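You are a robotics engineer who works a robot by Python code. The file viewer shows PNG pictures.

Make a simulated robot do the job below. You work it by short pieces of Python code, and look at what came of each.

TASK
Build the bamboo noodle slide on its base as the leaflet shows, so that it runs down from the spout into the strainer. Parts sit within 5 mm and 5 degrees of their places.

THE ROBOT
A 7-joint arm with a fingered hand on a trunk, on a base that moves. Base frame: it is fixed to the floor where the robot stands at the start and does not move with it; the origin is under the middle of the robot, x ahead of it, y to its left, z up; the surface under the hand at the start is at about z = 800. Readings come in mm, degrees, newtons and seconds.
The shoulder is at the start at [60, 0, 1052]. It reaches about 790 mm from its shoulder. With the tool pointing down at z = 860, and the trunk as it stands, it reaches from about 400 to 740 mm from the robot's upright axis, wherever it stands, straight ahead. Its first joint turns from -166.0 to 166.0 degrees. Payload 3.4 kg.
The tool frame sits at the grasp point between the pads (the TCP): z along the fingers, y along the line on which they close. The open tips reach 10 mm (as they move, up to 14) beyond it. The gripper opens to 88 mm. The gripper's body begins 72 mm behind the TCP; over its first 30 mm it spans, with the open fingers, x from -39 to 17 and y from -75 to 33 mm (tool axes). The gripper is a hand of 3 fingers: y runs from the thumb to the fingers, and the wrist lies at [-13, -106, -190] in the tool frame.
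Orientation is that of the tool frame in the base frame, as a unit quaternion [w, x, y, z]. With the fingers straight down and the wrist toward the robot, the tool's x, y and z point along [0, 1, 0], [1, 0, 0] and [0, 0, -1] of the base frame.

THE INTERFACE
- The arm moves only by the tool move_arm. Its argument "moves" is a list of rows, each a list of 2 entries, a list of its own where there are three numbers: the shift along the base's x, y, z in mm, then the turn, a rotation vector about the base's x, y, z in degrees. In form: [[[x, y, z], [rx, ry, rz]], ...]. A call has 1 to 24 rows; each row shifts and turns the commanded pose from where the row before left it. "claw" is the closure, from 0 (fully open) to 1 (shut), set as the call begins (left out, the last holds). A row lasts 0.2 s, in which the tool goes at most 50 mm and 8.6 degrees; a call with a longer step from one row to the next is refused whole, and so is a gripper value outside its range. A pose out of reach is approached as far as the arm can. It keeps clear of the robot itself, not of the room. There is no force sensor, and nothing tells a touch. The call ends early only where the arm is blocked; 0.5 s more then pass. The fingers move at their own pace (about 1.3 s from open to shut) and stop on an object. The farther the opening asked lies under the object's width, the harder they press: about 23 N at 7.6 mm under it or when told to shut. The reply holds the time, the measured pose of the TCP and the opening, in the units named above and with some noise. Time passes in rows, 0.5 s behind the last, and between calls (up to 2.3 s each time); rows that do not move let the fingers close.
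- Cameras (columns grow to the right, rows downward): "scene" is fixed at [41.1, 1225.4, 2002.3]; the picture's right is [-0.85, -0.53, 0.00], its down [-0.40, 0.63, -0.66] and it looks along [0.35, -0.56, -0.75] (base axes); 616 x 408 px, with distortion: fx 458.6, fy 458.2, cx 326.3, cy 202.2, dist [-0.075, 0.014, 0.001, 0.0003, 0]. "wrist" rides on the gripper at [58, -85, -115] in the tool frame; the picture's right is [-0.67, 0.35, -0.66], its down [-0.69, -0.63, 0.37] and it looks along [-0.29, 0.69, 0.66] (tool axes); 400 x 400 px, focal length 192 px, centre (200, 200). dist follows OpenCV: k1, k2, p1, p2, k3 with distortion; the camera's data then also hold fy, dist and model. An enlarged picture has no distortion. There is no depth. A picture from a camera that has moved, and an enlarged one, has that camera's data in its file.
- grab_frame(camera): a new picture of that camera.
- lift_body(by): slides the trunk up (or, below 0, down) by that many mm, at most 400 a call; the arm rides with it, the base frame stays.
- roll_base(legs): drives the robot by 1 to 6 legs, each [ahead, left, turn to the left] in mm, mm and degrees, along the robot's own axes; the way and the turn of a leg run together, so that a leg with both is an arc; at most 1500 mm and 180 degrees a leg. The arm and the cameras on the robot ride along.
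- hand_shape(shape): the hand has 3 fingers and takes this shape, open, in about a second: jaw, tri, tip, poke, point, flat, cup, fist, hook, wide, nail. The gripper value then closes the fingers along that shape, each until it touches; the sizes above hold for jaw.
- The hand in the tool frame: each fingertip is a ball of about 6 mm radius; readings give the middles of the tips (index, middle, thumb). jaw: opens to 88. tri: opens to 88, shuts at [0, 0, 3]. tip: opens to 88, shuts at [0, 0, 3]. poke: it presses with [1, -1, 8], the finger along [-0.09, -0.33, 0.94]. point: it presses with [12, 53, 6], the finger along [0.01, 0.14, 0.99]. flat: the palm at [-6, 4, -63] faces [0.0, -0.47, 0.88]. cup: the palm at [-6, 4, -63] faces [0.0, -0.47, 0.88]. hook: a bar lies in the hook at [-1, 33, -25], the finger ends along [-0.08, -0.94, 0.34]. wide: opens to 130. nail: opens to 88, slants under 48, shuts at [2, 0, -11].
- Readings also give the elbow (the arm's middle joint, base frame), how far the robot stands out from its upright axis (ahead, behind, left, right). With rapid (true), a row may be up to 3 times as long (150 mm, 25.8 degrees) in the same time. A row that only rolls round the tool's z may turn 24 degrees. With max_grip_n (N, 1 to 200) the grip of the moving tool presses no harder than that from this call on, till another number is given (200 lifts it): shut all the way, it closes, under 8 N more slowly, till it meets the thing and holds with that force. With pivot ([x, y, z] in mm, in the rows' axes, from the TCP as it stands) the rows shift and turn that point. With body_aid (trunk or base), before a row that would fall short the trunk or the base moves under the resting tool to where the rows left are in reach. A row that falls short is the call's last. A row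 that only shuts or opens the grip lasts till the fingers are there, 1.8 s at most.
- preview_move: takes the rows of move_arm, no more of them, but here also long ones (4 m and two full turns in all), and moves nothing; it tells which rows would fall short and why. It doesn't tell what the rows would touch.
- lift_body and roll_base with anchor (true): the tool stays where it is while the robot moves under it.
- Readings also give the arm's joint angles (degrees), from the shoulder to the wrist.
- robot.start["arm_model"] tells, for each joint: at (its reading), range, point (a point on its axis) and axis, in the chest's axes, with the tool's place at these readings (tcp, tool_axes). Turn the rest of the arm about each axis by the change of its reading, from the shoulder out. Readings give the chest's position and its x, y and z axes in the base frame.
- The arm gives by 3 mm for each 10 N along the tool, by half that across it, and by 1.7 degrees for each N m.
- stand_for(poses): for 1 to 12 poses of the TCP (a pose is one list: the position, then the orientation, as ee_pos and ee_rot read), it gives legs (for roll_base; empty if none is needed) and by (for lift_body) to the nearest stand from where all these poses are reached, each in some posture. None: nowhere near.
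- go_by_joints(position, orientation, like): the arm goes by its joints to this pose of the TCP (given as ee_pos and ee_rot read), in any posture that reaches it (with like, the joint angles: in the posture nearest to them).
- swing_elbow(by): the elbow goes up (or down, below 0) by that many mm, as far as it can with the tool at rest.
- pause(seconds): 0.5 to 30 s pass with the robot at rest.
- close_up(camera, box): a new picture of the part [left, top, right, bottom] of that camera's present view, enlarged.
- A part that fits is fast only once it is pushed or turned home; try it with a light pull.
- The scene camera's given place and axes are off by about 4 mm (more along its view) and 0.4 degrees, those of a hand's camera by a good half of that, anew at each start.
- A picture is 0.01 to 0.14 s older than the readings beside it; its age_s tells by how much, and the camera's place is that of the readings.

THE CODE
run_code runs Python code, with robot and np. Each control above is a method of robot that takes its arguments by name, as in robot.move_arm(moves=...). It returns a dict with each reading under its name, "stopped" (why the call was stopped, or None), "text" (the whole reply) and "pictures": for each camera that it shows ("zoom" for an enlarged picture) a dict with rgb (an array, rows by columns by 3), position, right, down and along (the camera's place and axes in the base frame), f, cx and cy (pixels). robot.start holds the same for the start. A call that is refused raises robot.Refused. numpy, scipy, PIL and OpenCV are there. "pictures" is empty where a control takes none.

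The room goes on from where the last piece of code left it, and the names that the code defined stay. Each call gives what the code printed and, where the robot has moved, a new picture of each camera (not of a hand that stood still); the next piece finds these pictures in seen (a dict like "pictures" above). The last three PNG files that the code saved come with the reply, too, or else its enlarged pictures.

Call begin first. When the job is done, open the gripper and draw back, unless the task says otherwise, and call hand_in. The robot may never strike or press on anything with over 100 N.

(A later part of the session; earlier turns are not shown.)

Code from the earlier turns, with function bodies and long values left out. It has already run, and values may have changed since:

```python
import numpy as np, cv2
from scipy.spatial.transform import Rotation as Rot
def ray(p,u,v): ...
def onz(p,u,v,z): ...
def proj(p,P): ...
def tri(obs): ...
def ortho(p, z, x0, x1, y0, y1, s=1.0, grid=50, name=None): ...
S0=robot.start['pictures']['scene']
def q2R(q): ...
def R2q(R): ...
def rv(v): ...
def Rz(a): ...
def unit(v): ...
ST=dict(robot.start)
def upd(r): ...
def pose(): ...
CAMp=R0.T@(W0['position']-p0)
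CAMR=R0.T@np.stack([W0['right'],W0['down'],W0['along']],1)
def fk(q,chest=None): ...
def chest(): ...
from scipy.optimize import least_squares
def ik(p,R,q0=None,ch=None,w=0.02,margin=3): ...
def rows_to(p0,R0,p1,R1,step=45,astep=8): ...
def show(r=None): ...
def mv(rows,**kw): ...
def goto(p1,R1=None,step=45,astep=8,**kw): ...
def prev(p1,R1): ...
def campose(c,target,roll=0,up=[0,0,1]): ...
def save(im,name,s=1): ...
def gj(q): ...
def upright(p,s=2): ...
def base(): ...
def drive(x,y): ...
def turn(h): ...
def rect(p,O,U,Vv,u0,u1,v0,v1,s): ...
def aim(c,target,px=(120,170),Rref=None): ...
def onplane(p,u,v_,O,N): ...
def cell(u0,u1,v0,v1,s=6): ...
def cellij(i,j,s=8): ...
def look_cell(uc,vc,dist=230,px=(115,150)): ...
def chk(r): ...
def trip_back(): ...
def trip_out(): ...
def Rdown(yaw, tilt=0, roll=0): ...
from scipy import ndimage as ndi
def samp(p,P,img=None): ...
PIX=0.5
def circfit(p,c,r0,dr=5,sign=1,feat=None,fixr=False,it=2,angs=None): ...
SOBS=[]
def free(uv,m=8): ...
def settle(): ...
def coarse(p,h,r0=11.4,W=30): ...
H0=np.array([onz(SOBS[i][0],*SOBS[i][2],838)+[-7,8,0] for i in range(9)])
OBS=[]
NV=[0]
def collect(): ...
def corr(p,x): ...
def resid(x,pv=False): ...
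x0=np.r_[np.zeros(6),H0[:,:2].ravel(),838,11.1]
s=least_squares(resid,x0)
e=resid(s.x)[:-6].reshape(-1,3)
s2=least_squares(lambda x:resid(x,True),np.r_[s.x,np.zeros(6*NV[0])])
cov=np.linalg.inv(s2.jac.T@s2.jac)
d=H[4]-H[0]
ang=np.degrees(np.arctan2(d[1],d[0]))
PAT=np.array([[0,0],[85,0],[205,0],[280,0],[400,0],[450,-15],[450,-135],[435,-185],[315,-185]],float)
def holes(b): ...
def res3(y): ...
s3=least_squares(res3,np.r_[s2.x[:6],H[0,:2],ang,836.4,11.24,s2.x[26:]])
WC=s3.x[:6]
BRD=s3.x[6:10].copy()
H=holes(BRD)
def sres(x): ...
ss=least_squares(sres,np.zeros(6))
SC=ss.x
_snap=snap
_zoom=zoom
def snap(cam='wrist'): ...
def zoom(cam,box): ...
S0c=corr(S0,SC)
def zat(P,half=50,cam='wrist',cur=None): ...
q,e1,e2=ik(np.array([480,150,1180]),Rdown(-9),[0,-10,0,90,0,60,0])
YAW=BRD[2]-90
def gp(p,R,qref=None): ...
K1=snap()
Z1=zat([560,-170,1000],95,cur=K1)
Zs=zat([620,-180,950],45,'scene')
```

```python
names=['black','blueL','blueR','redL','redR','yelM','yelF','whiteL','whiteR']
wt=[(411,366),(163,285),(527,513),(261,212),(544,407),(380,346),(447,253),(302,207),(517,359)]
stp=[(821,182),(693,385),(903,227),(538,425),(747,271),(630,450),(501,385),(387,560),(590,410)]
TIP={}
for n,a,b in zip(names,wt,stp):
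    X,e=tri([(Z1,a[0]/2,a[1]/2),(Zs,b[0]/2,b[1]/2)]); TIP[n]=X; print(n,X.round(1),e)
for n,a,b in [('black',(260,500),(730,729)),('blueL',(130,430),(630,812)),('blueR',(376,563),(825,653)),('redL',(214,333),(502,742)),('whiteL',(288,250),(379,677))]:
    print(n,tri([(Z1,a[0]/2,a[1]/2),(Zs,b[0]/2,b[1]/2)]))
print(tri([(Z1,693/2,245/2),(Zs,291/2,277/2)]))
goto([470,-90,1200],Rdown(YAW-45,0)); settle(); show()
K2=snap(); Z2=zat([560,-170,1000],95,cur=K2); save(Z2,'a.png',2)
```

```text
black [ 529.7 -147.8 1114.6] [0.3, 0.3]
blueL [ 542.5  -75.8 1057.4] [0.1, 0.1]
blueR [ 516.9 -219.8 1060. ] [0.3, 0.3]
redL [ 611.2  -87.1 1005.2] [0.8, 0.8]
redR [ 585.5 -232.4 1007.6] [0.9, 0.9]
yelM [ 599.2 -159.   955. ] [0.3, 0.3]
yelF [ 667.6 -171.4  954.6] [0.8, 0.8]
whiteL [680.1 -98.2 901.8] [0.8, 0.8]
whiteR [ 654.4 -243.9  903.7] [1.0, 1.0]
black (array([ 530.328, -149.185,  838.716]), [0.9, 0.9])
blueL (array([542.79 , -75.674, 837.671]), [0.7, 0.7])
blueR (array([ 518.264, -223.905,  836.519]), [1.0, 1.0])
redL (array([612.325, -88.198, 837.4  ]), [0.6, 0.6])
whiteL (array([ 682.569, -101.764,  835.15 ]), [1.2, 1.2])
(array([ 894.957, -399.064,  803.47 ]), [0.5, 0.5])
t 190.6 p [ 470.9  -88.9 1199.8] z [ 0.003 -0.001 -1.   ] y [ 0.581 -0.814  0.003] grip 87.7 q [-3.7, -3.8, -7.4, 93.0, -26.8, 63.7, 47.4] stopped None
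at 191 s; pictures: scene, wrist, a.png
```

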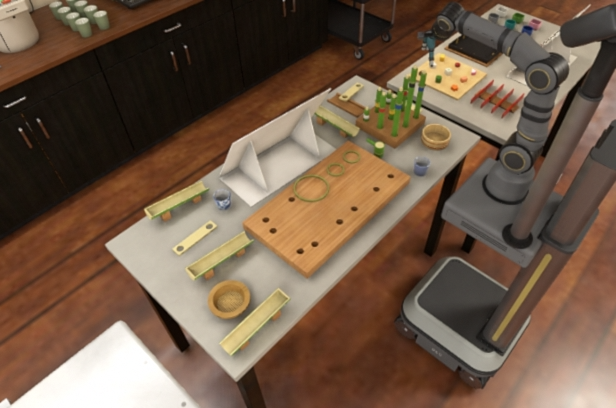

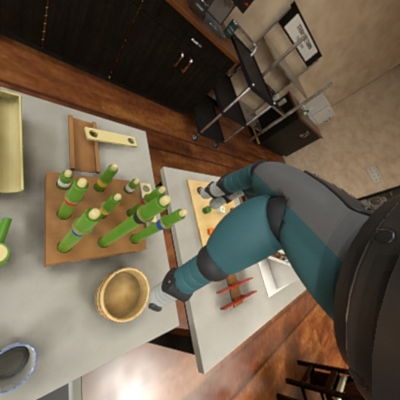

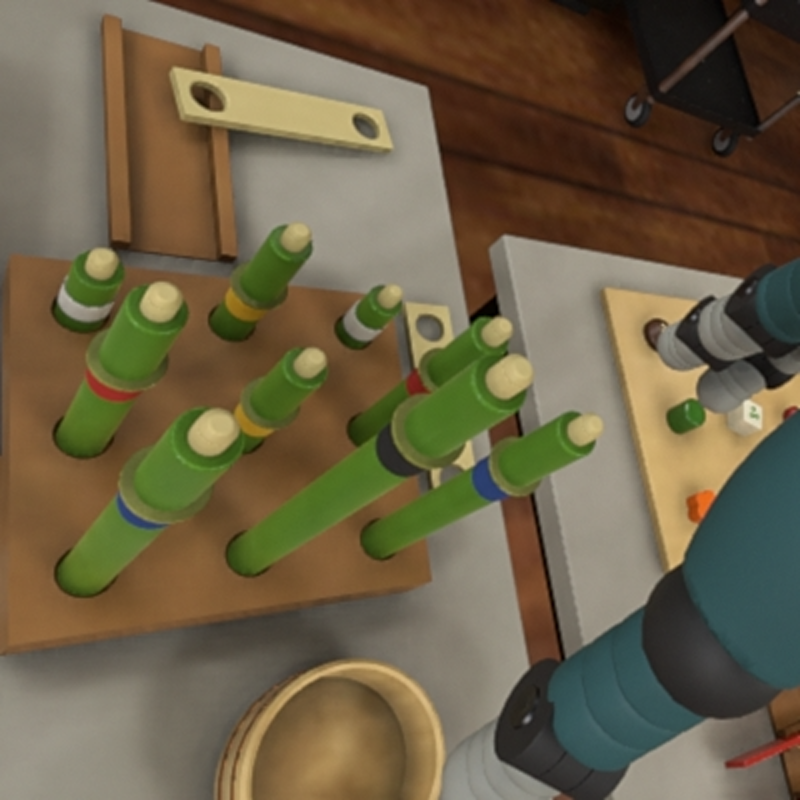

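```python
def cyl_edges(cam,A,B,r,n=12):
    A=np.asarray(A,float);B=np.asarray(B,float);ax=unit(B-A); C=A+np.linspace(0,1,n)[:,None]*(B-A)
    d=cam['position']-C; d=d-np.outer(d@ax,ax); D=np.linalg.norm(d,axis=1,keepdims=True); d=d/D; s=np.cross(ax,d)
    k=r/D; out=[C+r*(k*d+sg*np.sqrt(1-k*k)*s) for sg in(1,-1)]
    return np.vstack(out),np.tile(ax,(2*n,1))
def circ_edges(cam,C,ax,r,n=24,a0=-180,a1=180):
    # angle 0 = toward the camera
    ax=unit(ax); d=cam['position']-C; d=unit(d-ax*(d@ax)); s=np.cross(ax,d)
    th=np.radians(a0+(np.arange(n)+.5)/n*(a1-a0))
    return C+r*(np.outer(np.cos(th),d)+np.outer(np.sin(th),s)), -np.outer(np.sin(th),d)+np.outer(np.cos(th),s)
def line_edges(A,B,n=12):
    A=np.asarray(A,float);B=np.asarray(B,float)
    return A+((np.arange(n)+.5)/n)[:,None]*(B-A),np.tile(unit(B-A),(n,1))
def cat(L): return np.vstack([l[0] for l in L]),np.vstack([l[1] for l in L])
def edgefit(pics,model,x0,ranges=(10,5,3),prior=None,verbose=True,sc=0.7):
    x=np.array(x0,float); ims=[cv2.GaussianBlur(np.sqrt(p['rgb'].astype(np.float32)+4)*16,(0,0),0.7) for p in pics]
    for rg in ranges:
        T=[]
        for p,im in zip(pics,ims):
            P,Tn=model(x,p); uv=proj(p,P); t=proj(p,P+Tn*0.5)-uv; t/=np.linalg.norm(t,axis=1,keepdims=True)+1e-9
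            nrm=np.c_[-t[:,1],t[:,0]]; s=np.arange(-rg-2,rg+2.01,0.25)
            I=0
            for o in(-1.5,0,1.5):
                Q=uv[:,None]+s[None,:,None]*nrm[:,None]+o*t[:,None]-PIX
                I=I+np.stack([ndi.map_coordinates(im[...,k],[Q[...,1],Q[...,0]],order=1,mode='nearest') for k in range(3)],-1)/3
            g=np.linalg.norm(ndi.gaussian_filter1d(I,2,axis=1,order=1,mode='nearest'),axis=-1)*4
            gw=g*np.exp(-0.5*(s/(rg*1.0))**2); gw[:,:8]=0;gw[:,-8:]=0
            j=gw.argmax(1); gm=g[np.arange(len(j)),j]
            h,w=im.shape[:2]; ok=(uv[:,0]>3)&(uv[:,0]<w-3)&(uv[:,1]>3)&(uv[:,1]<h-3)&(gm>2.0)
            T.append((uv+s[j][:,None]*nrm,nrm,ok*np.minimum(1,gm/8)))
        def f(x):
            o=[((proj(p,model(x,p)[0])-q)*n).sum(1)*w for p,(q,n,w) in zip(pics,T)]
            return np.concatenate(o)
        def ff(x):
            r=f(x); c=max(sc,rg/5); r=np.sign(r)*c*np.sqrt(np.log1p((r/c)**2))
            return np.r_[r,(x-np.array(x0))/np.array(prior)] if prior is not None else r
        s_=least_squares(ff,x); x=s_.x
    r=f(x); wv=np.concatenate([t[2] for t in T])
    edgefit.q=(float(np.median(abs(r[wv>0]))) if (wv>0).any() else 9, float(np.mean((abs(r)<1)&(wv>0))))
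    if verbose: print('fit',x.round(2),'med %.2f inl %.2f'%edgefit.q)
    return x
def overlay(p,P,s=2,col=(255,0,255),im=None):
    if im is None: im=cv2.resize(p['rgb'],None,fx=s,fy=s,interpolation=cv2.INTER_CUBIC)
    for u,v_ in proj(p,P):
        if abs(u)<5000 and abs(v_)<5000: cv2.circle(im,(int(round((u*s-.5)*16)),int(round((v_*s-.5)*16))),20,col,-1,cv2.LINE_AA,4)
    return im
def side(*ims):
    ims=[i['rgb'] if isinstance(i,dict) else i for i in ims]
    h=max(i.shape[0] for i in ims); return np.hstack([np.pad(i,((0,h-i.shape[0]),(0,0),(0,0))) for i in ims])
Z3=zat(TIP['black']-[0,0,35],40,cur=K2); Z4=zat(TIP['black']-[0,0,60],34,'scene')
def postm(x,cam):
    S=x[:3]; ax=unit([x[3],x[4],1]); r,rp,rc,dc=x[5:9]
    return cat([cyl_edges(cam,S-ax*40,S-ax*3,r),cyl_edges(cam,S-ax*250,S-ax*85,r,20),cyl_edges(cam,S+ax*2,S+ax*10,rp,5),circ_edges(cam,S,ax,r,24),circ_edges(cam,S-ax*dc,ax,rc,16,-100,100)])
x=edgefit([Z3,Z4,Z1,Z2],postm,np.r_[TIP['black']-[0,0,16],0,0,10.5,6,14,55],prior=[5,5,5,.02,.02,1,1,1,10])
save(side(overlay(Z3,postm(x,Z3)[0]),overlay(Z4,postm(x,Z4)[0])),'a.png')
```

```text
fit [ 530.99 -149.17 1100.96    0.     -0.     10.97    6.06   14.61   52.1 ] med 0.39 inl 0.67
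at 191 s; pictures: none, as the robot has not moved
```

View /workdir/runs/start0/a.png

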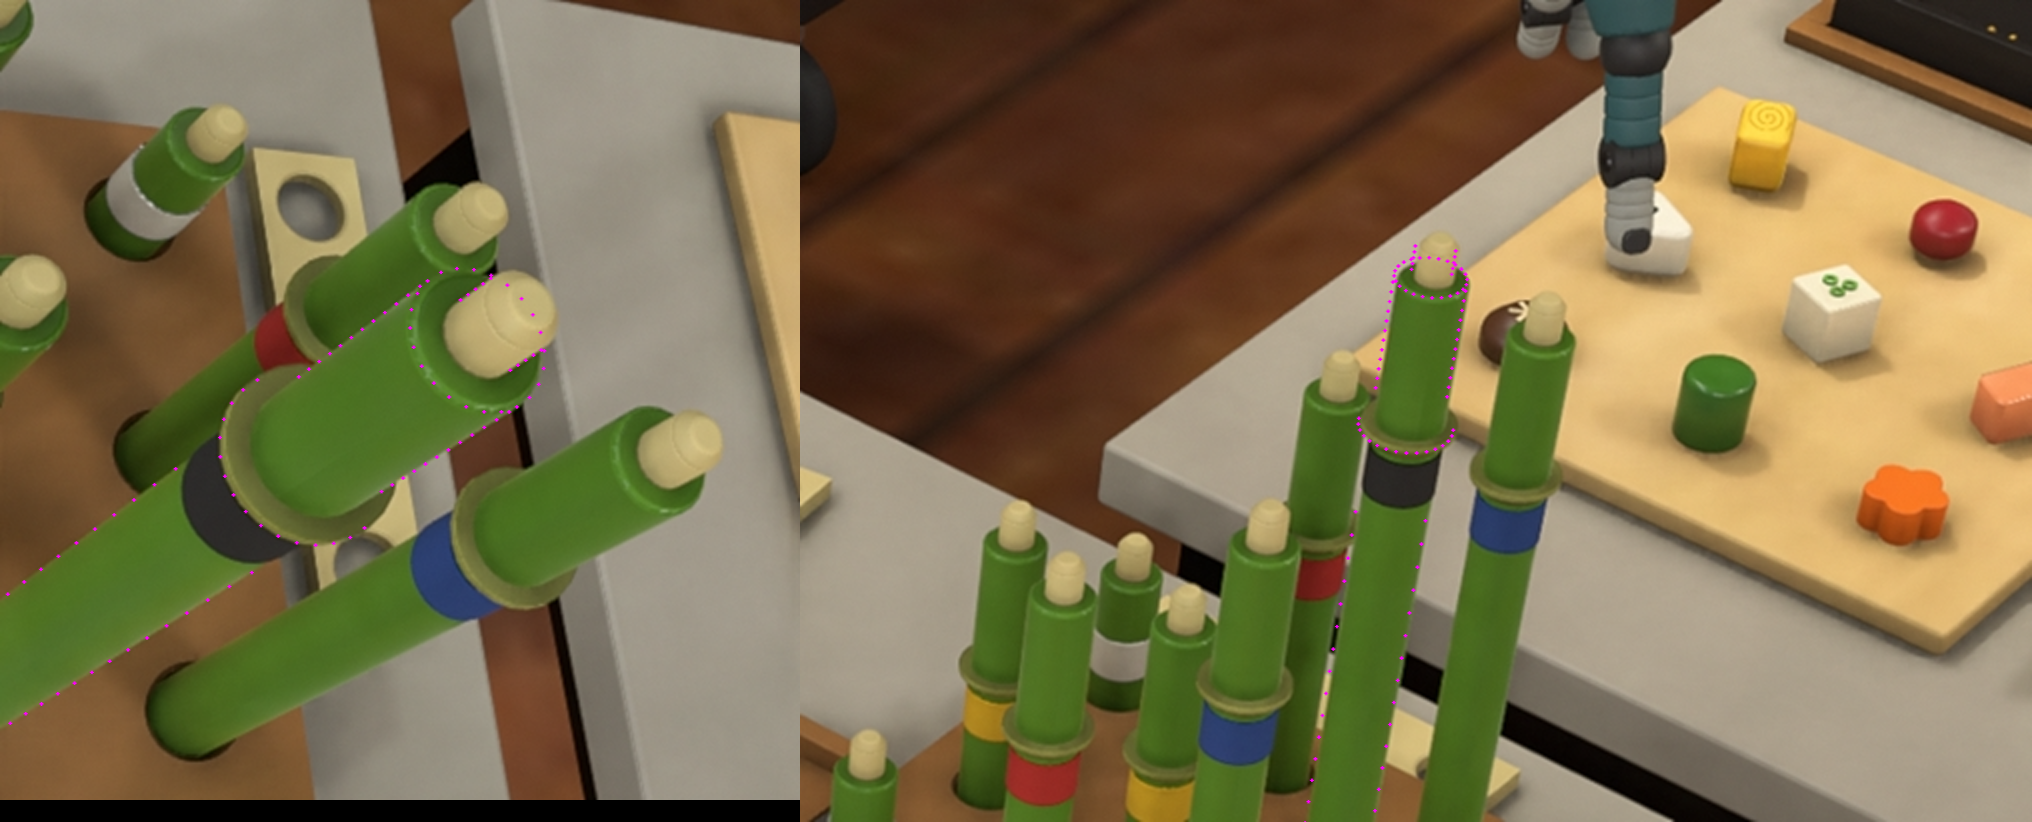

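```python
PB=x.copy()
goto([PB[0],PB[1],1180],Rdown(YAW)); show()
Z0=[[[0,0,0],[0,0,0]]]
def claw(c,n=1,**kw):
    r=upd(robot.move_arm(moves=Z0*n,claw=c,**kw)); print('claw',c,'w',r['grip_width'],r['fingertips'],r['stopped']); return r
for c in(0.25,0.5,0.75,0.9): claw(c)
claw(0.75); p,R=pose()
Zh=zat(p+R@[0,-30,-70],45,'scene'); save(Zh,'a.png',2)
claw(0.5)
```

```text
t 192.3 p [ 530.2 -149.5 1180. ] z [-0.    -0.006 -1.   ] y [ 0.987 -0.159  0.   ] grip 87.7 q [10.6, 13.4, -14.1, 76.8, 20.4, 56.8, -29.9] stopped None
claw 0.25 w 66.8 [[5.3, 39.2, 3.9], [-9.6, 38.1, 2.5], [0.8, -37.7, 3.2]] None
claw 0.5 w 42.4 [[4.3, 27.2, 3.0], [-8.6, 28.2, 3.5], [0.4, -27.8, 1.7]] None
claw 0.75 w 19.9 [[5.2, 15.8, 3.2], [-9.2, 17.2, 3.2], [0.1, -17.0, 3.9]] None
claw 0.9 w 8.6 [[4.1, 6.9, 2.6], [-8.7, 7.8, 1.9], [0.4, -4.0, 0.2]] None
claw 0.75 w 20.6 [[4.8, 16.2, 2.8], [-8.5, 16.7, 3.6], [-0.2, -17.7, 2.7]] None
claw 0.5 w 42.6 [[5.2, 27.3, 2.9], [-9.2, 27.4, 2.1], [0.1, -28.1, 3.1]] None
at 200 s; pictures: scene, wrist, a.png
```

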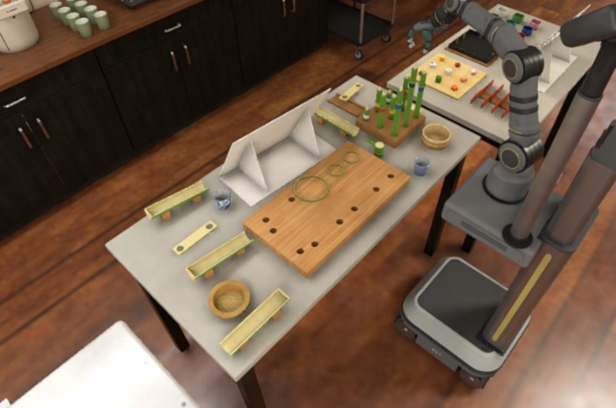

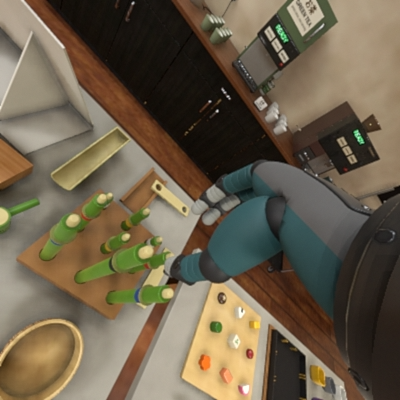

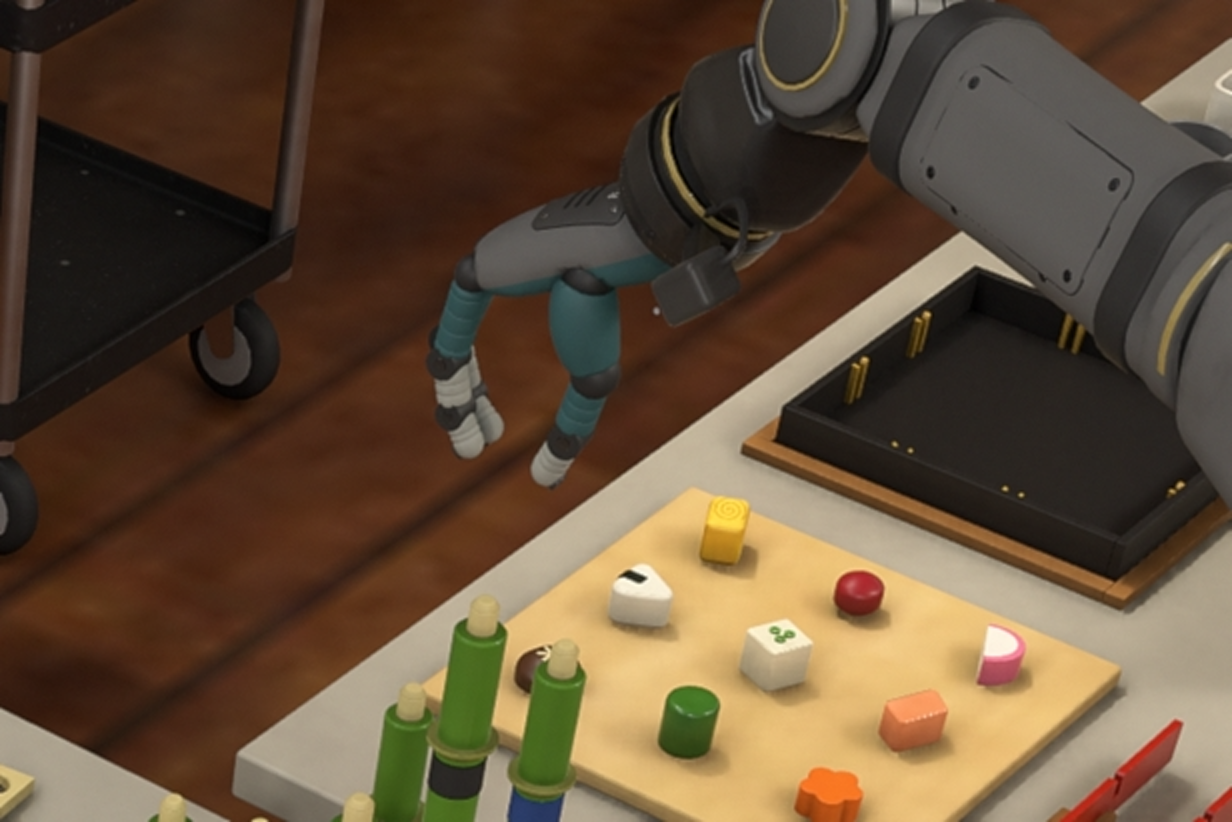

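```python
def perr(p1,R1):
    p,R=pose(); return np.asarray(p1,float)-p, np.degrees(Rot.from_matrix(R1@R.T).as_rotvec())
def servo(p1,R1,n=3,tol=0.3,atol=0.12,verbose=True,**kw):
    for i in range(n):
        d,w=perr(p1,R1)
        if np.linalg.norm(d)<tol and np.linalg.norm(w)<atol: break
        p,R=pose(); r=mv(rows_to(p,R,p1,R1,**kw)+Z0*2)
        if r['stopped']: break
    d,w=perr(p1,R1)
    if verbose: print('servo err',d.round(2),w.round(2))
servo([PB[0],PB[1],1150],Rdown(YAW)); settle(); print(perr([PB[0],PB[1],1150],Rdown(YAW)))
K3=snap(); Z5=zat([590,-160,960],80,cur=K3)
def postm2(L,white=False):
    def m(x,cam):
        S=x[:3]; ax=unit([x[3],x[4],1]); o=[cyl_edges(cam,S-ax*(40 if not white else 18),S-ax*3,11),cyl_edges(cam,S+ax*2,S+ax*10,6,5),circ_edges(cam,S,ax,10.8,12,-90,90)]
        if not white: o+=[cyl_edges(cam,S-ax*L,S-ax*78,11,max(3,int(L-78)//10)),circ_edges(cam,S-ax*52,ax,14.6,12,-100,100)]
        else: o+=[cyl_edges(cam,S-ax*L,S-ax*20,11,6)]
        return cat(o)
    return m
POST={}; im=None
for n in names:
    S=TIP[n]-[-1,1.3,14]; m=postm2(S[2]-842,'white' in n)
    print(n,end=' '); POST[n]=edgefit([Z1,Z2,Z5],m,np.r_[S,0,0],ranges=(5,3,2),prior=[3,3,3,.005,.005]); print((POST[n][3:]*1000).round(1))
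    im=overlay(Z5,m(POST[n],Z5)[0],3,im=im)
save(im,'a.png')
```

```text
servo err [-0.01  1.43 -0.9 ] [ 0.25  0.06 -0.14]
(array([-0.011,  1.431, -1.   ]), array([ 0.249,  0.061, -0.136]))
black fit [ 530.92 -149.59 1102.44    0.     -0.  ] med 0.41 inl 0.90
[ 3.7 -3.3]
blueL fit [ 543.64  -76.04 1046.88    0.     -0.  ] med 0.27 inl 0.87
[ 3.9 -2.2]
blueR fit [ 518.15 -222.41 1047.31    0.     -0.  ] med 0.39 inl 0.89
[ 2.2 -2.8]
redL fit [612.74 -87.55 990.78   0.    -0.  ] med 0.38 inl 0.88
[ 1.5 -0.2]
redR fit [ 586.73 -234.25  993.45   -0.      0.  ] med 0.45 inl 0.78
[-2.4  2.1]
yelM fit [ 600.09 -161.35  939.63   -0.      0.  ] med 0.27 inl 0.86
[-2.3  1.6]
yelF fit [ 669.34 -173.14  939.37   -0.      0.  ] med 0.30 inl 0.91
[-2.8  2.9]
whiteL fit [682.5  -99.   896.21  -0.    -0.  ] med 0.48 inl 0.75
[-0.2 -2.5]
whiteR fit [ 658.17 -247.78  894.92    0.      0.  ] med 0.49 inl 0.75
[0.7 0.3]
at 202 s; pictures: scene, wrist, a.png
```

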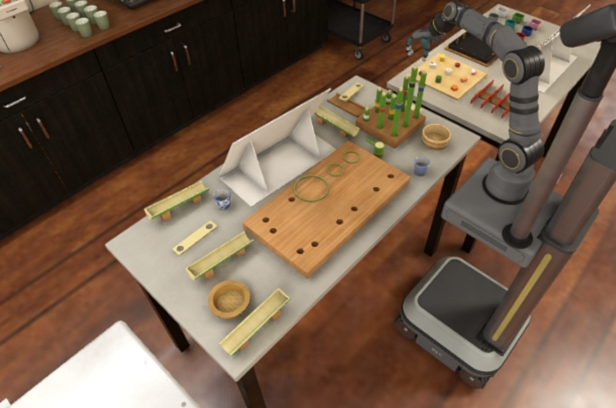

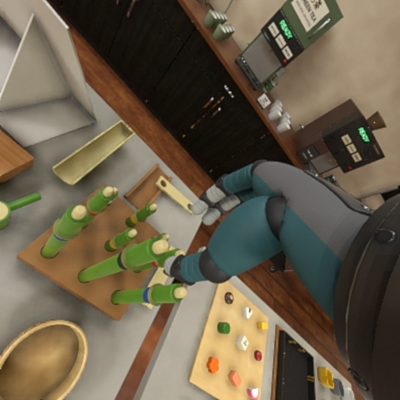

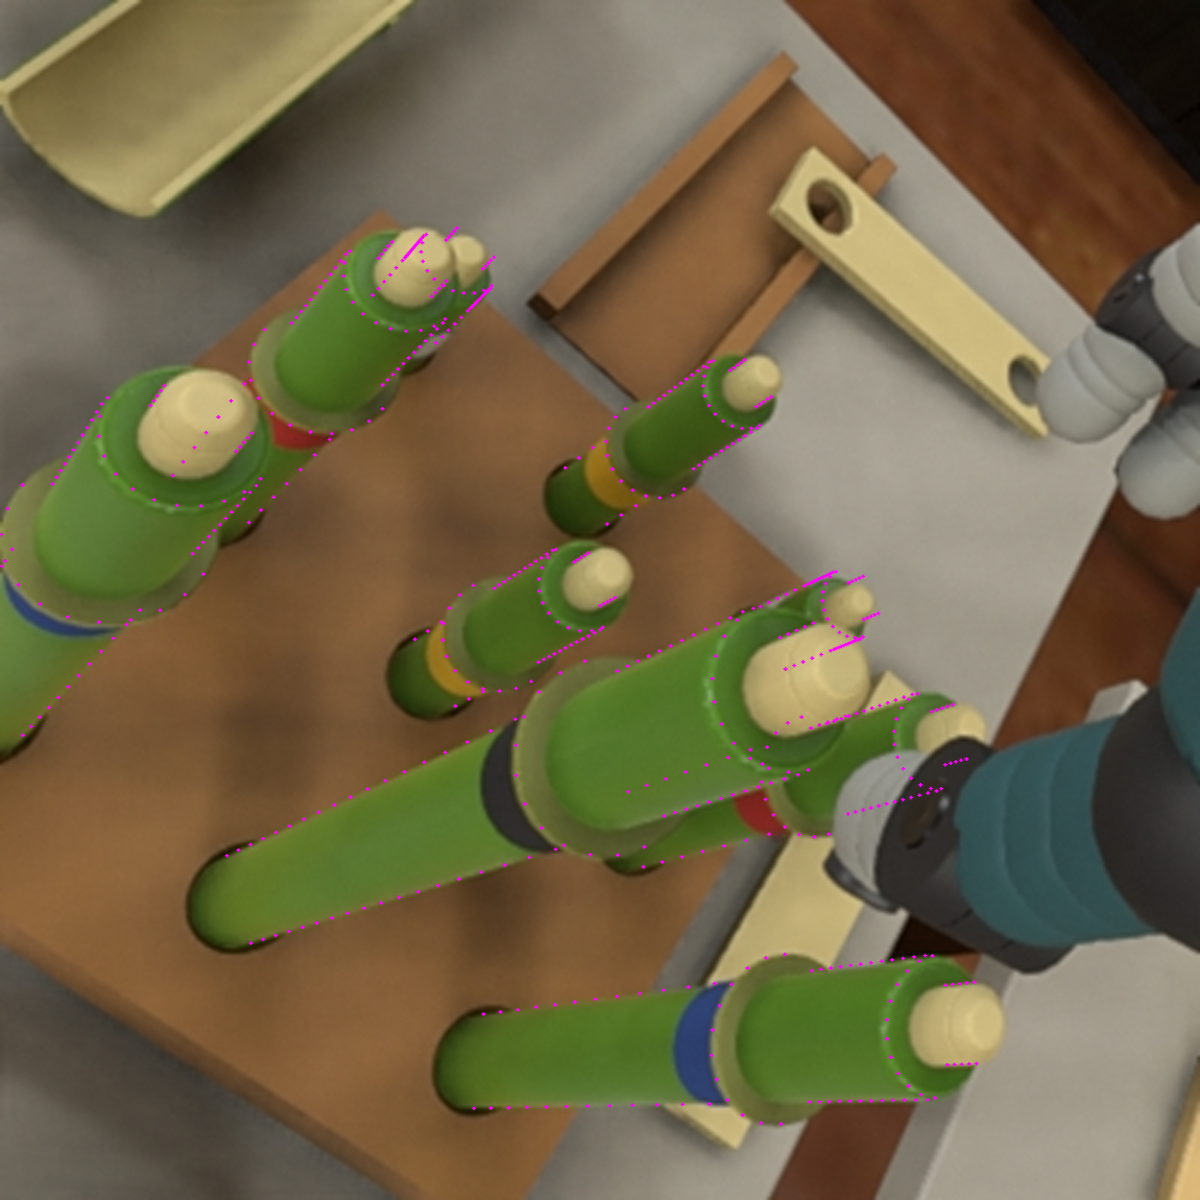

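```python
PT_=np.array([PB[0],PB[1],1150])
def step(d,w=(0,0,0),n0=2):
    a,b=perr(PT_,Rdown(YAW)); r=mv([[list(map(float,d)),list(map(float,w))]]+Z0*n0); c,e=perr(PT_,Rdown(YAW))
    print('cmd',np.round(d,2),w,'moved',(a-c).round(2),(b-e).round(2),'err',c.round(2),e.round(2),ST['joint angles'])
for d in ([0,0,0],[0,1,0],[0,1,0],[0,1,0],[0,1,0],[0,-1,0],[0,-1,0],[0,-1,0],[0,-1,0],[0,-1,0],[1,0,0],[1,0,0],[-1,0,0],[-1,0,0],[0,0,1],[0,0,1],[0,0,-1],[0,0,-1],[0,0,0],[0,0,0]): step(d)
```

```text
cmd [0 0 0] (0, 0, 0) moved [0. 0. 0.] [0. 0. 0.] err [-0.01  1.43 -1.  ] [ 0.25  0.06 -0.14] [10.7, 12.9, -13.6, 82.9, 21.4, 51.4, -31.8]
cmd [0 1 0] (0, 0, 0) moved [-0.4  2.8 -0.6] [0. 0. 0.] err [ 0.39 -1.37 -0.4 ] [ 0.25  0.06 -0.14] [10.6, 12.9, -13.6, 82.9, 21.3, 51.4, -31.6]
cmd [0 1 0] (0, 0, 0) moved [-0.2  0.5 -0.2] [0. 0. 0.] err [ 0.59 -1.87 -0.2 ] [ 0.25  0.06 -0.14] [10.5, 12.8, -13.5, 83.0, 21.2, 51.3, -31.5]
cmd [0 1 0] (0, 0, 0) moved [ 1.2  0.7 -0.3] [0. 0. 0.] err [-0.61 -2.57  0.1 ] [ 0.25  0.06 -0.14] [10.3, 12.6, -13.5, 83.4, 21.0, 51.1, -31.3]
cmd [0 1 0] (0, 0, 0) moved [-0.1 -0.2  0.1] [0. 0. 0.] err [-0.51 -2.37  0.  ] [ 0.25  0.06 -0.14] [10.3, 12.6, -13.5, 83.3, 21.0, 51.1, -31.3]
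cmd [ 0 -1  0] (0, 0, 0) moved [0.  0.1 0. ] [0. 0. 0.] err [-0.51 -2.47  0.  ] [ 0.25  0.06 -0.14] [10.3, 12.6, -13.5, 83.3, 21.0, 51.1, -31.3]
cmd [ 0 -1  0] (0, 0, 0) moved [-1.1 -2.3  0.2] [0. 0. 0.] err [ 0.59 -0.17 -0.2 ] [ 0.25  0.06 -0.14] [10.5, 12.7, -13.5, 83.2, 21.2, 51.2, -31.5]
cmd [ 0 -1  0] (0, 0, 0) moved [ 0.  -0.9 -0.7] [0. 0. 0.] err [0.59 0.73 0.5 ] [ 0.25  0.06 -0.14] [10.7, 12.9, -13.6, 83.0, 21.3, 51.4, -31.7]
cmd [ 0 -1  0] (0, 0, 0) moved [0.3 1.  1.7] [0. 0. 0.] err [ 0.29 -0.27 -1.2 ] [ 0.25  0.06 -0.14] [10.8, 13.0, -13.6, 82.6, 21.4, 51.6, -31.8]
cmd [ 0 -1  0] (0, 0, 0) moved [-0.8 -2.1 -0.7] [0. 0. 0.] err [ 1.09  1.83 -0.5 ] [ 0.25  0.06 -0.14] [10.9, 13.1, -13.6, 82.6, 21.5, 51.6, -32.0]
cmd [1 0 0] (0, 0, 0) moved [ 2.  -0.4  0.1] [0. 0. 0.] err [-0.91  2.23 -0.6 ] [ 0.25  0.06 -0.14] [10.9, 13.3, -13.6, 82.4, 21.5, 51.6, -31.9]
cmd [1 0 0] (0, 0, 0) moved [ 0.5  0.2 -0.3] [0. 0. 0.] err [-1.41  2.03 -0.3 ] [ 0.25  0.06 -0.14] [10.9, 13.5, -13.5, 82.3, 21.6, 51.4, -31.9]
cmd [-1  0  0] (0, 0, 0) moved [-0.1  0.   0.1] [0. 0. 0.] err [-1.31  2.03 -0.4 ] [ 0.25  0.06 -0.14] [10.9, 13.5, -13.5, 82.3, 21.6, 51.4, -31.9]
cmd [-1  0  0] (0, 0, 0) moved [-1.2 -0.4  0.4] [0. 0. 0.] err [-0.11  2.43 -0.8 ] [ 0.25  0.06 -0.14] [10.8, 13.1, -13.6, 82.7, 21.4, 51.4, -31.8]
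cmd [0 0 1] (0, 0, 0) moved [-0.8  1.1  0.1] [0. 0. 0.] err [ 0.69  1.33 -0.9 ] [ 0.25  0.06 -0.14] [10.9, 13.2, -13.6, 82.4, 21.5, 51.7, -31.8]
cmd [0 0 1] (0, 0, 0) moved [0.7 0.7 1. ] [0. 0. 0.] err [-0.01  0.63 -1.9 ] [ 0.25  0.06 -0.14] [10.8, 13.1, -13.6, 82.4, 21.4, 51.8, -31.7]
cmd [ 0  0 -1] (0, 0, 0) moved [-1.  -2.  -0.7] [0. 0. 0.] err [ 0.99  2.63 -1.2 ] [ 0.25  0.06 -0.14] [10.9, 13.2, -13.6, 82.4, 21.5, 51.6, -31.8]
cmd [ 0  0 -1] (0, 0, 0) moved [-0.2  0.4 -0.2] [0. 0. 0.] err [ 1.19  2.23 -1.  ] [ 0.25  0.06 -0.14] [10.8, 13.1, -13.6, 82.6, 21.4, 51.5, -31.8]
cmd [0 0 0] (0, 0, 0) moved [ 0.  -0.1  0. ] [0. 0. 0.] err [ 1.19  2.33 -1.  ] [ 0.25  0.06 -0.14] [10.8, 13.1, -13.6, 82.6, 21.4, 51.5, -31.8]
cmd [0 0 0] (0, 0, 0) moved [0.  0.1 0. ] [0. 0. 0.] err [ 1.19  2.23 -1.  ] [ 0.25  0.06 -0.14] [10.8, 13.1, -13.6, 82.6, 21.4, 51.5, -31.8]
at 216 s; pictures: scene, wrist
```

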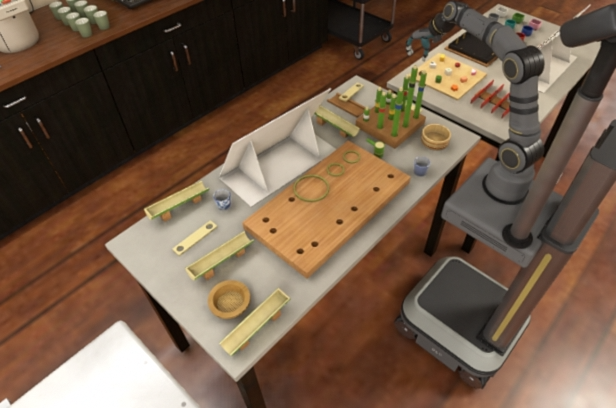

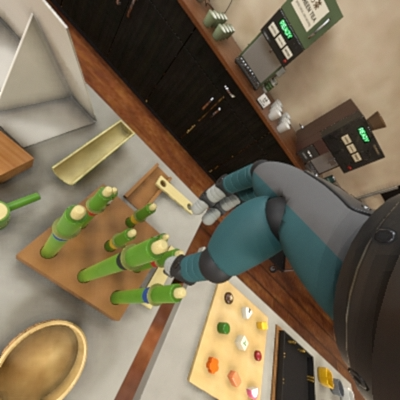

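```python
ms={n:postm2(POST[n][2]-842) for n in ['black','blueL','blueR','redL','yelM','yelF']}
def allposts(x,cam):
    return cat([ms[n](POST[n]+np.r_[x,0,0],cam) for n in ms])
def truepos():
    zz=zat([590,-160,960],80); x=edgefit([zz],allposts,[0,0,0],ranges=(8,4,2),verbose=False)
    return pose()[0]-x
last=truepos();lr=pose()[0]
for d in ([0,1,0],[0,1,0],[0,1,0],[0,-1,0],[0,-1,0],[0,.4,0],[0,.4,0],[0,.4,0],[1,0,0],[1,0,0],[-.5,0,0],[-.5,0,0],[0,0,-1],[0,0,-1],[0,0,10],[0,0,-10]):
    mv([[list(map(float,d)),[0,0,0]]]+Z0*2); t=truepos(); pr=pose()[0]
    pf=fk(ST['joint angles'],chest())[0]
    print(d,'true move',(t-last).round(2),'read move',(pr-lr).round(2),'read-true',(pr-t).round(2),'fk-true',(pf-t).round(2)); last=t;lr=pr
```

```text
[0, 1, 0] true move [ 2.04  0.15 -9.41] read move [ 1.1  0.9 -0.2] read-true [-2.    0.98 10.68] fk-true [-0.88  1.68  9.16]
[0, 1, 0] true move [-1.23  1.74  9.72] read move [-0.3  1.8  0.1] read-true [-1.06  1.03  1.07] fk-true [1.13 1.15 0.33]
[0, 1, 0] true move [-0.    0.03 -1.23] read move [ 0.1 -0.2 -1.5] read-true [-0.96  0.81  0.8 ] fk-true [0.55 1.96 1.3 ]
[0, -1, 0] true move [-1.27  1.4   0.43] read move [ 0.4  1.6 -0.4] read-true [ 0.71  1.01 -0.04] fk-true [ 1.99 -0.24  0.95]
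[0, -1, 0] true move [ 1.76 -2.39  1.98] read move [ 0.  -3.9  1.6] read-true [-1.06 -0.5  -0.42] fk-true [ 0.14  0.75 -1.04]
[0, 0.4, 0] true move [0.11 0.11 0.03] read move [0.1 0.1 0. ] read-true [-1.07 -0.51 -0.45] fk-true [ 0.03  0.65 -1.07]
[0, 0.4, 0] true move [-0.75  0.95 -0.01] read move [-1.   1.   0.2] read-true [-1.32 -0.46 -0.24] fk-true [ 0.56  0.31 -1.55]
[0, 0.4, 0] true move [-0.03 -0.03  0.07] read move [ 0.  -0.1  0. ] read-true [-1.29 -0.53 -0.3 ] fk-true [ 0.21 -0.44 -1.61]
[1, 0, 0] true move [ 0.56  0.31 -1.94] read move [ 0.8  1.1 -0.4] read-true [-1.05  0.27  1.24] fk-true [0.27 0.66 0.26]
[1, 0, 0] true move [-0.01  0.66  0.44] read move [ 1.   0.1 -0.7] read-true [-0.04 -0.3   0.1 ] fk-true [1.17 0.03 0.63]
[-0.5, 0, 0] true move [-0.3  -0.99  0.88] read move [-0.4 -0.9  0.9] read-true [-0.14 -0.2   0.12] fk-true [ 1.64  0.17 -0.33]
[-0.5, 0, 0] true move [-0.25  0.45 -0.26] read move [-0.2  0.5 -0.2] read-true [-0.09 -0.16  0.18] fk-true [ 1.66  0.33 -0.55]
[0, 0, -1] true move [ 1.15  0.67 -2.07] read move [-0.1  1.6 -1.7] read-true [-1.35  0.77  0.56] fk-true [0.66 0.15 0.7 ]
[0, 0, -1] true move [-0.53 -0.41 -0.62] read move [ 1.  -0.5 -0.7] read-true [0.18 0.68 0.48] fk-true [ 0.82  1.48 -0.33]
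[0, 0, 10] true move [-0.28  1.46 11.58] read move [-1.1  0.7 11.3] read-true [-0.64 -0.08  0.2 ] fk-true [ 0.79 -1.25 -1.  ]
[0, 0, -10] true move [ -0.97  -2.68 -12.16] read move [  0.4  -2.  -11.5] read-true [0.73 0.61 0.86] fk-true [1.81 0.37 1.98]
at 228 s; pictures: scene, wrist, 414_zoom.png, 417_zoom.png, 420_zoom.png
```

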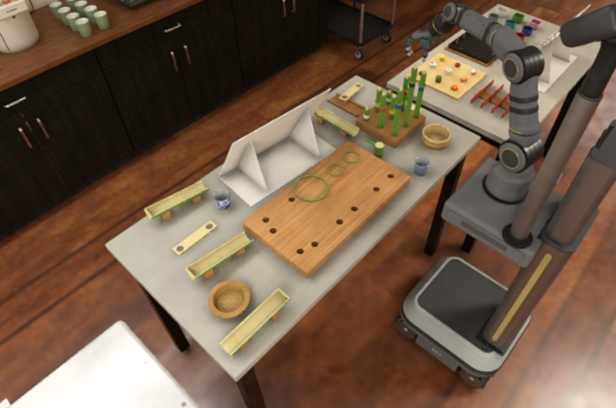

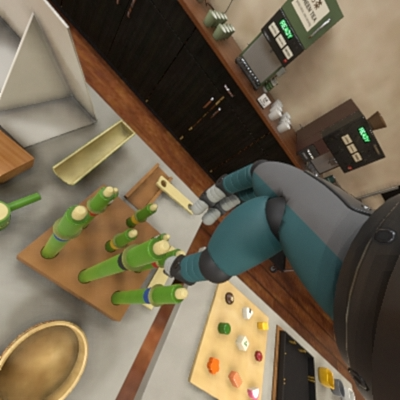

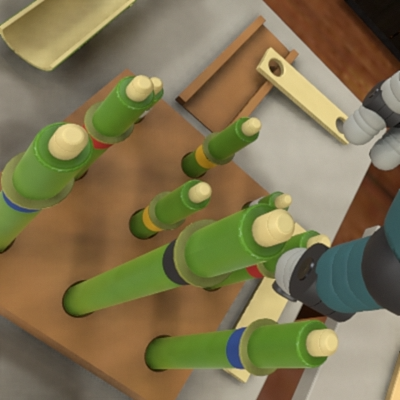

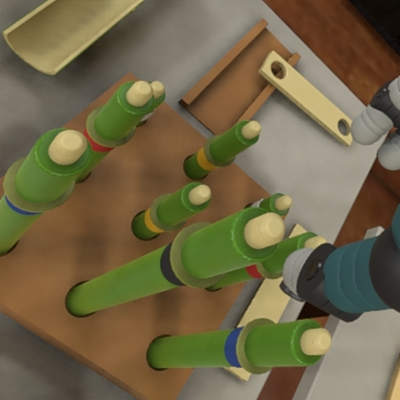

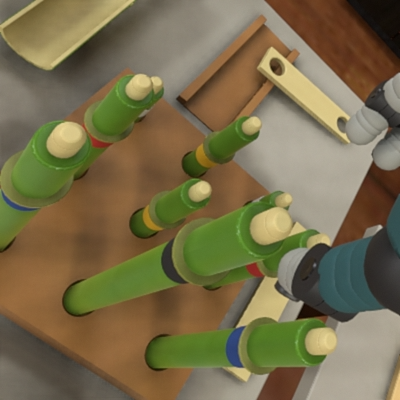

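```python
def servo(p1,R1,n=4,tol=0.9,atol=0.3,verbose=True,**kw):
    for i in range(n):
        d,w=perr(p1,R1)
        if np.linalg.norm(d)<tol and np.linalg.norm(w)<atol: break
        p,R=pose()
        if i>0:
            r=mv([[list(map(float,d*0.7)),list(map(float,w*0.8))]]+Z0*2) if np.linalg.norm(d)<10 else mv(rows_to(p,R,p1,R1,**kw)+Z0*2)
        else: r=mv(rows_to(p,R,p1,R1,**kw)+Z0*2)
        if r['stopped']: break
    d,w=perr(p1,R1)
    if verbose: print('servo err',d.round(2),w.round(2))
R=Rdown(YAW); P=POST['black']; g=P[:3]+R[:,0]*1.5-[0,0,25]
servo(g,R,step=15)
cur=snap(); Za=zat(g-[0,0,10],50,cur=cur)
claw(1.0,2,max_grip_n=12); settle(); show()
Zb=zat(g-[0,0,10],50,cur=cur); save(side(Za,Zb),'a.png',2)
save(zat(g,34,'scene'),'b.png',2)
```

```text
servo err [-0.24  0.49  0.64] [-0.06  0.25  0.19]
claw 1.0 w 14.9 [[4.2, 12.1, 3.7], [-10.4, 13.9, 2.6], [-0.9, -13.7, 2.3]] None
t 234.1 p [ 531.5 -148.7 1076.8] z [ 0.004  0.001 -1.   ] y [ 0.986 -0.168  0.004] grip 15.0 q [12.0, 14.4, -11.5, 94.7, 26.2, 38.6, -37.9] stopped None
at 234 s; pictures: scene, wrist, a.png, b.png
```

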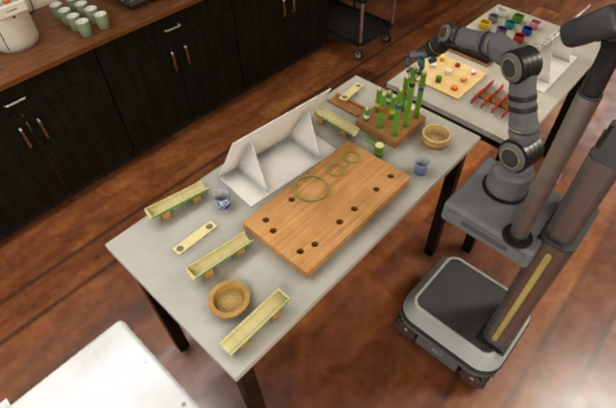

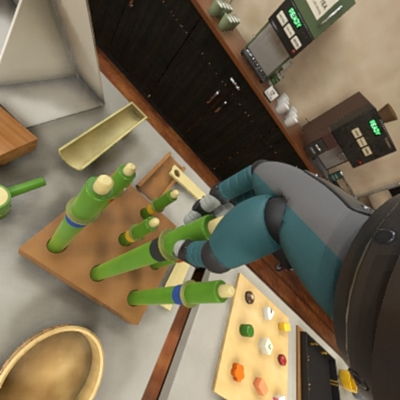

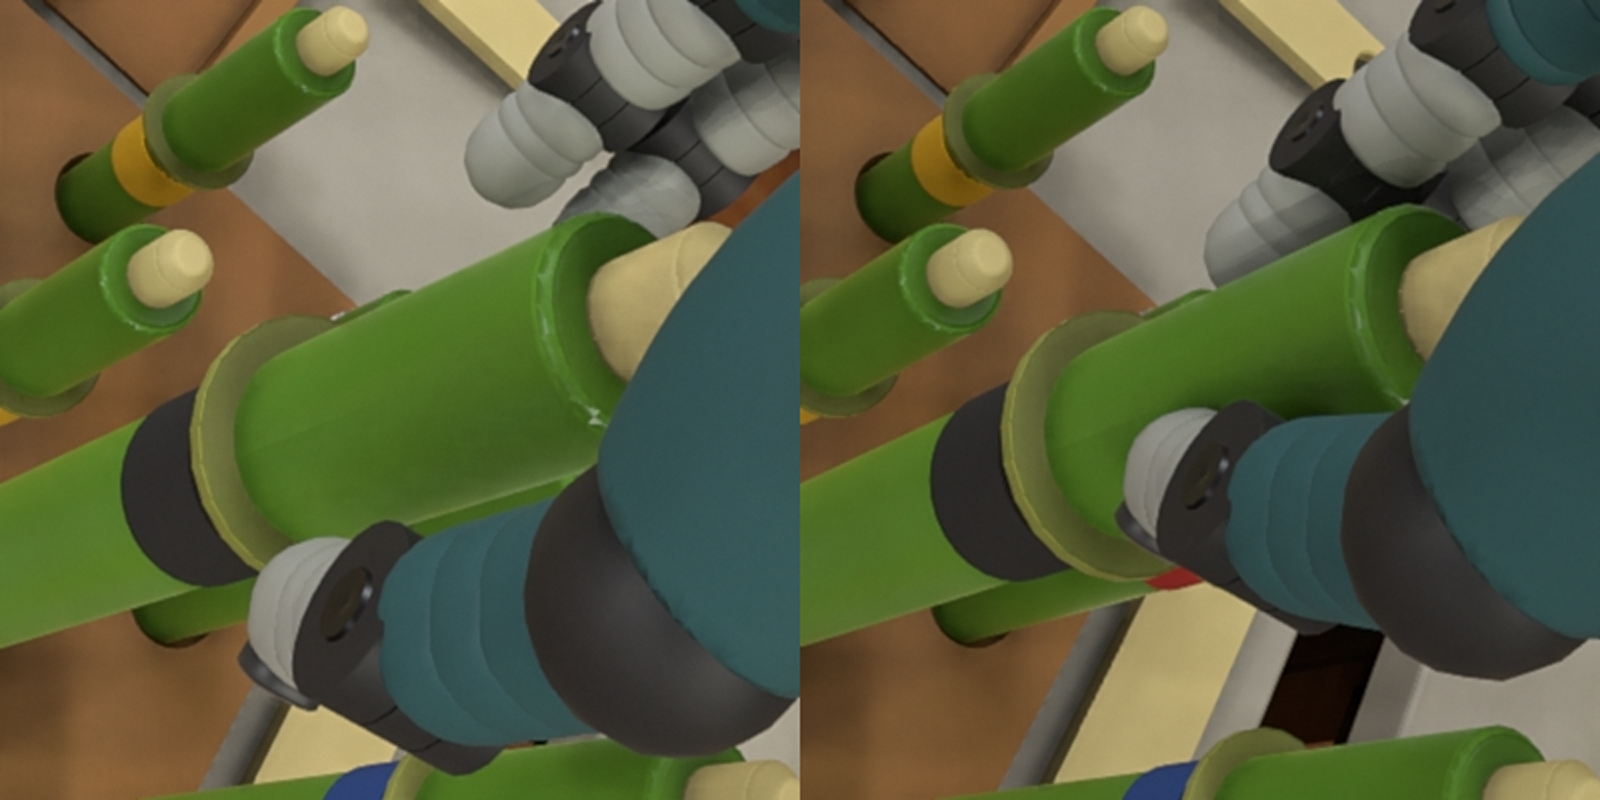

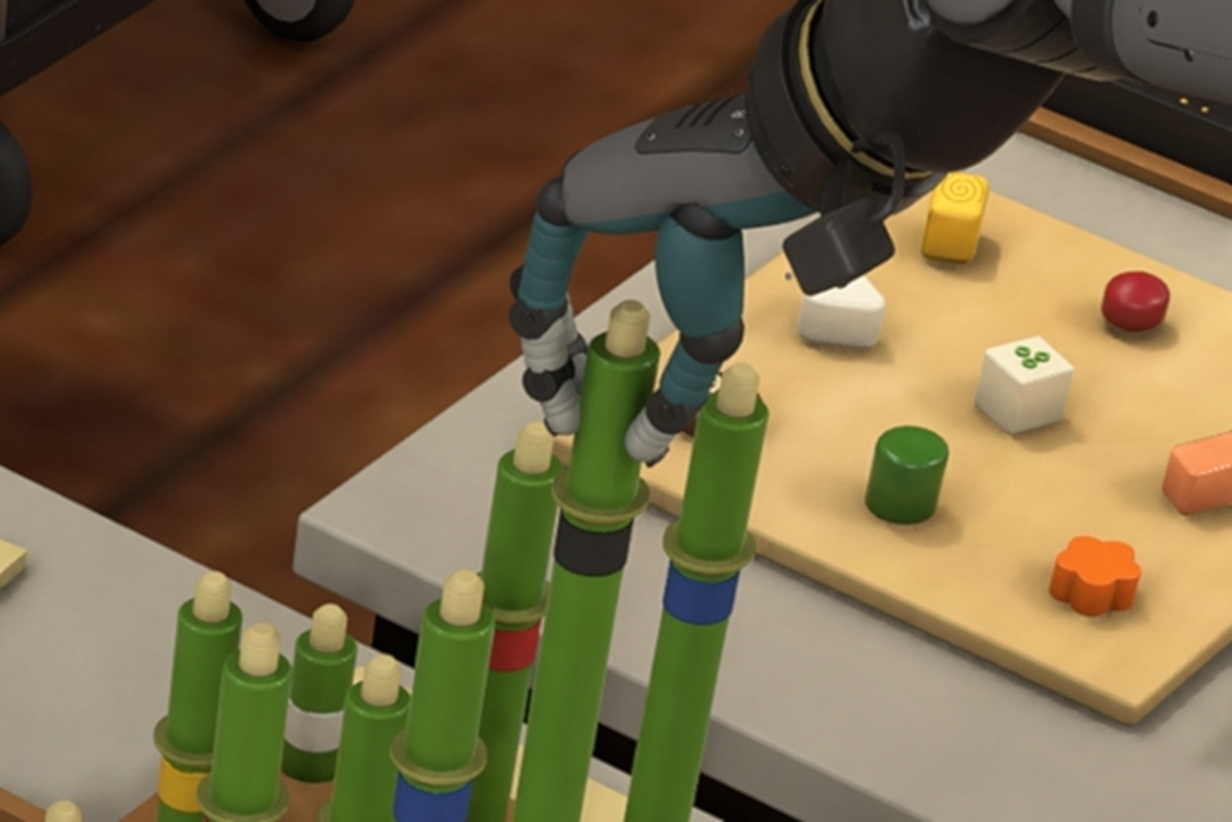

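```python
def rel(d,step=10,w=(0,0,0),n0=2,**kw):
    d=np.array(d,float);w=np.array(w,float); n=max(1,int(np.ceil(max(np.linalg.norm(d)/step,np.linalg.norm(w)/8))))
    return mv([[list(map(float,d/n)),list(map(float,w/n))]]*n+Z0*n0,**kw)
rel([0,0,20],4); show(); Za=zat([531,-149,900],60)
rel([0,0,45],6); show(); Zb=zat([531,-149,900],60)
save(side(Za,Zb),'a.png',2); save(zat([531,-149,880],34,'scene'),'b.png',2)
```

```text
t 235.9 p [ 530.8 -148.  1098.3] z [ 0.004  0.001 -1.   ] y [ 0.986 -0.168  0.004] grip 15.3 q [11.5, 13.5, -12.1, 91.9, 24.4, 42.0, -35.6] stopped None
t 238.0 p [ 532.4 -148.9 1142.1] z [ 0.004  0.001 -1.   ] y [ 0.986 -0.168  0.004] grip 14.7 q [11.1, 12.9, -12.9, 84.5, 21.6, 49.5, -31.8] stopped None
at 238 s; pictures: scene, wrist, a.png, b.png
```

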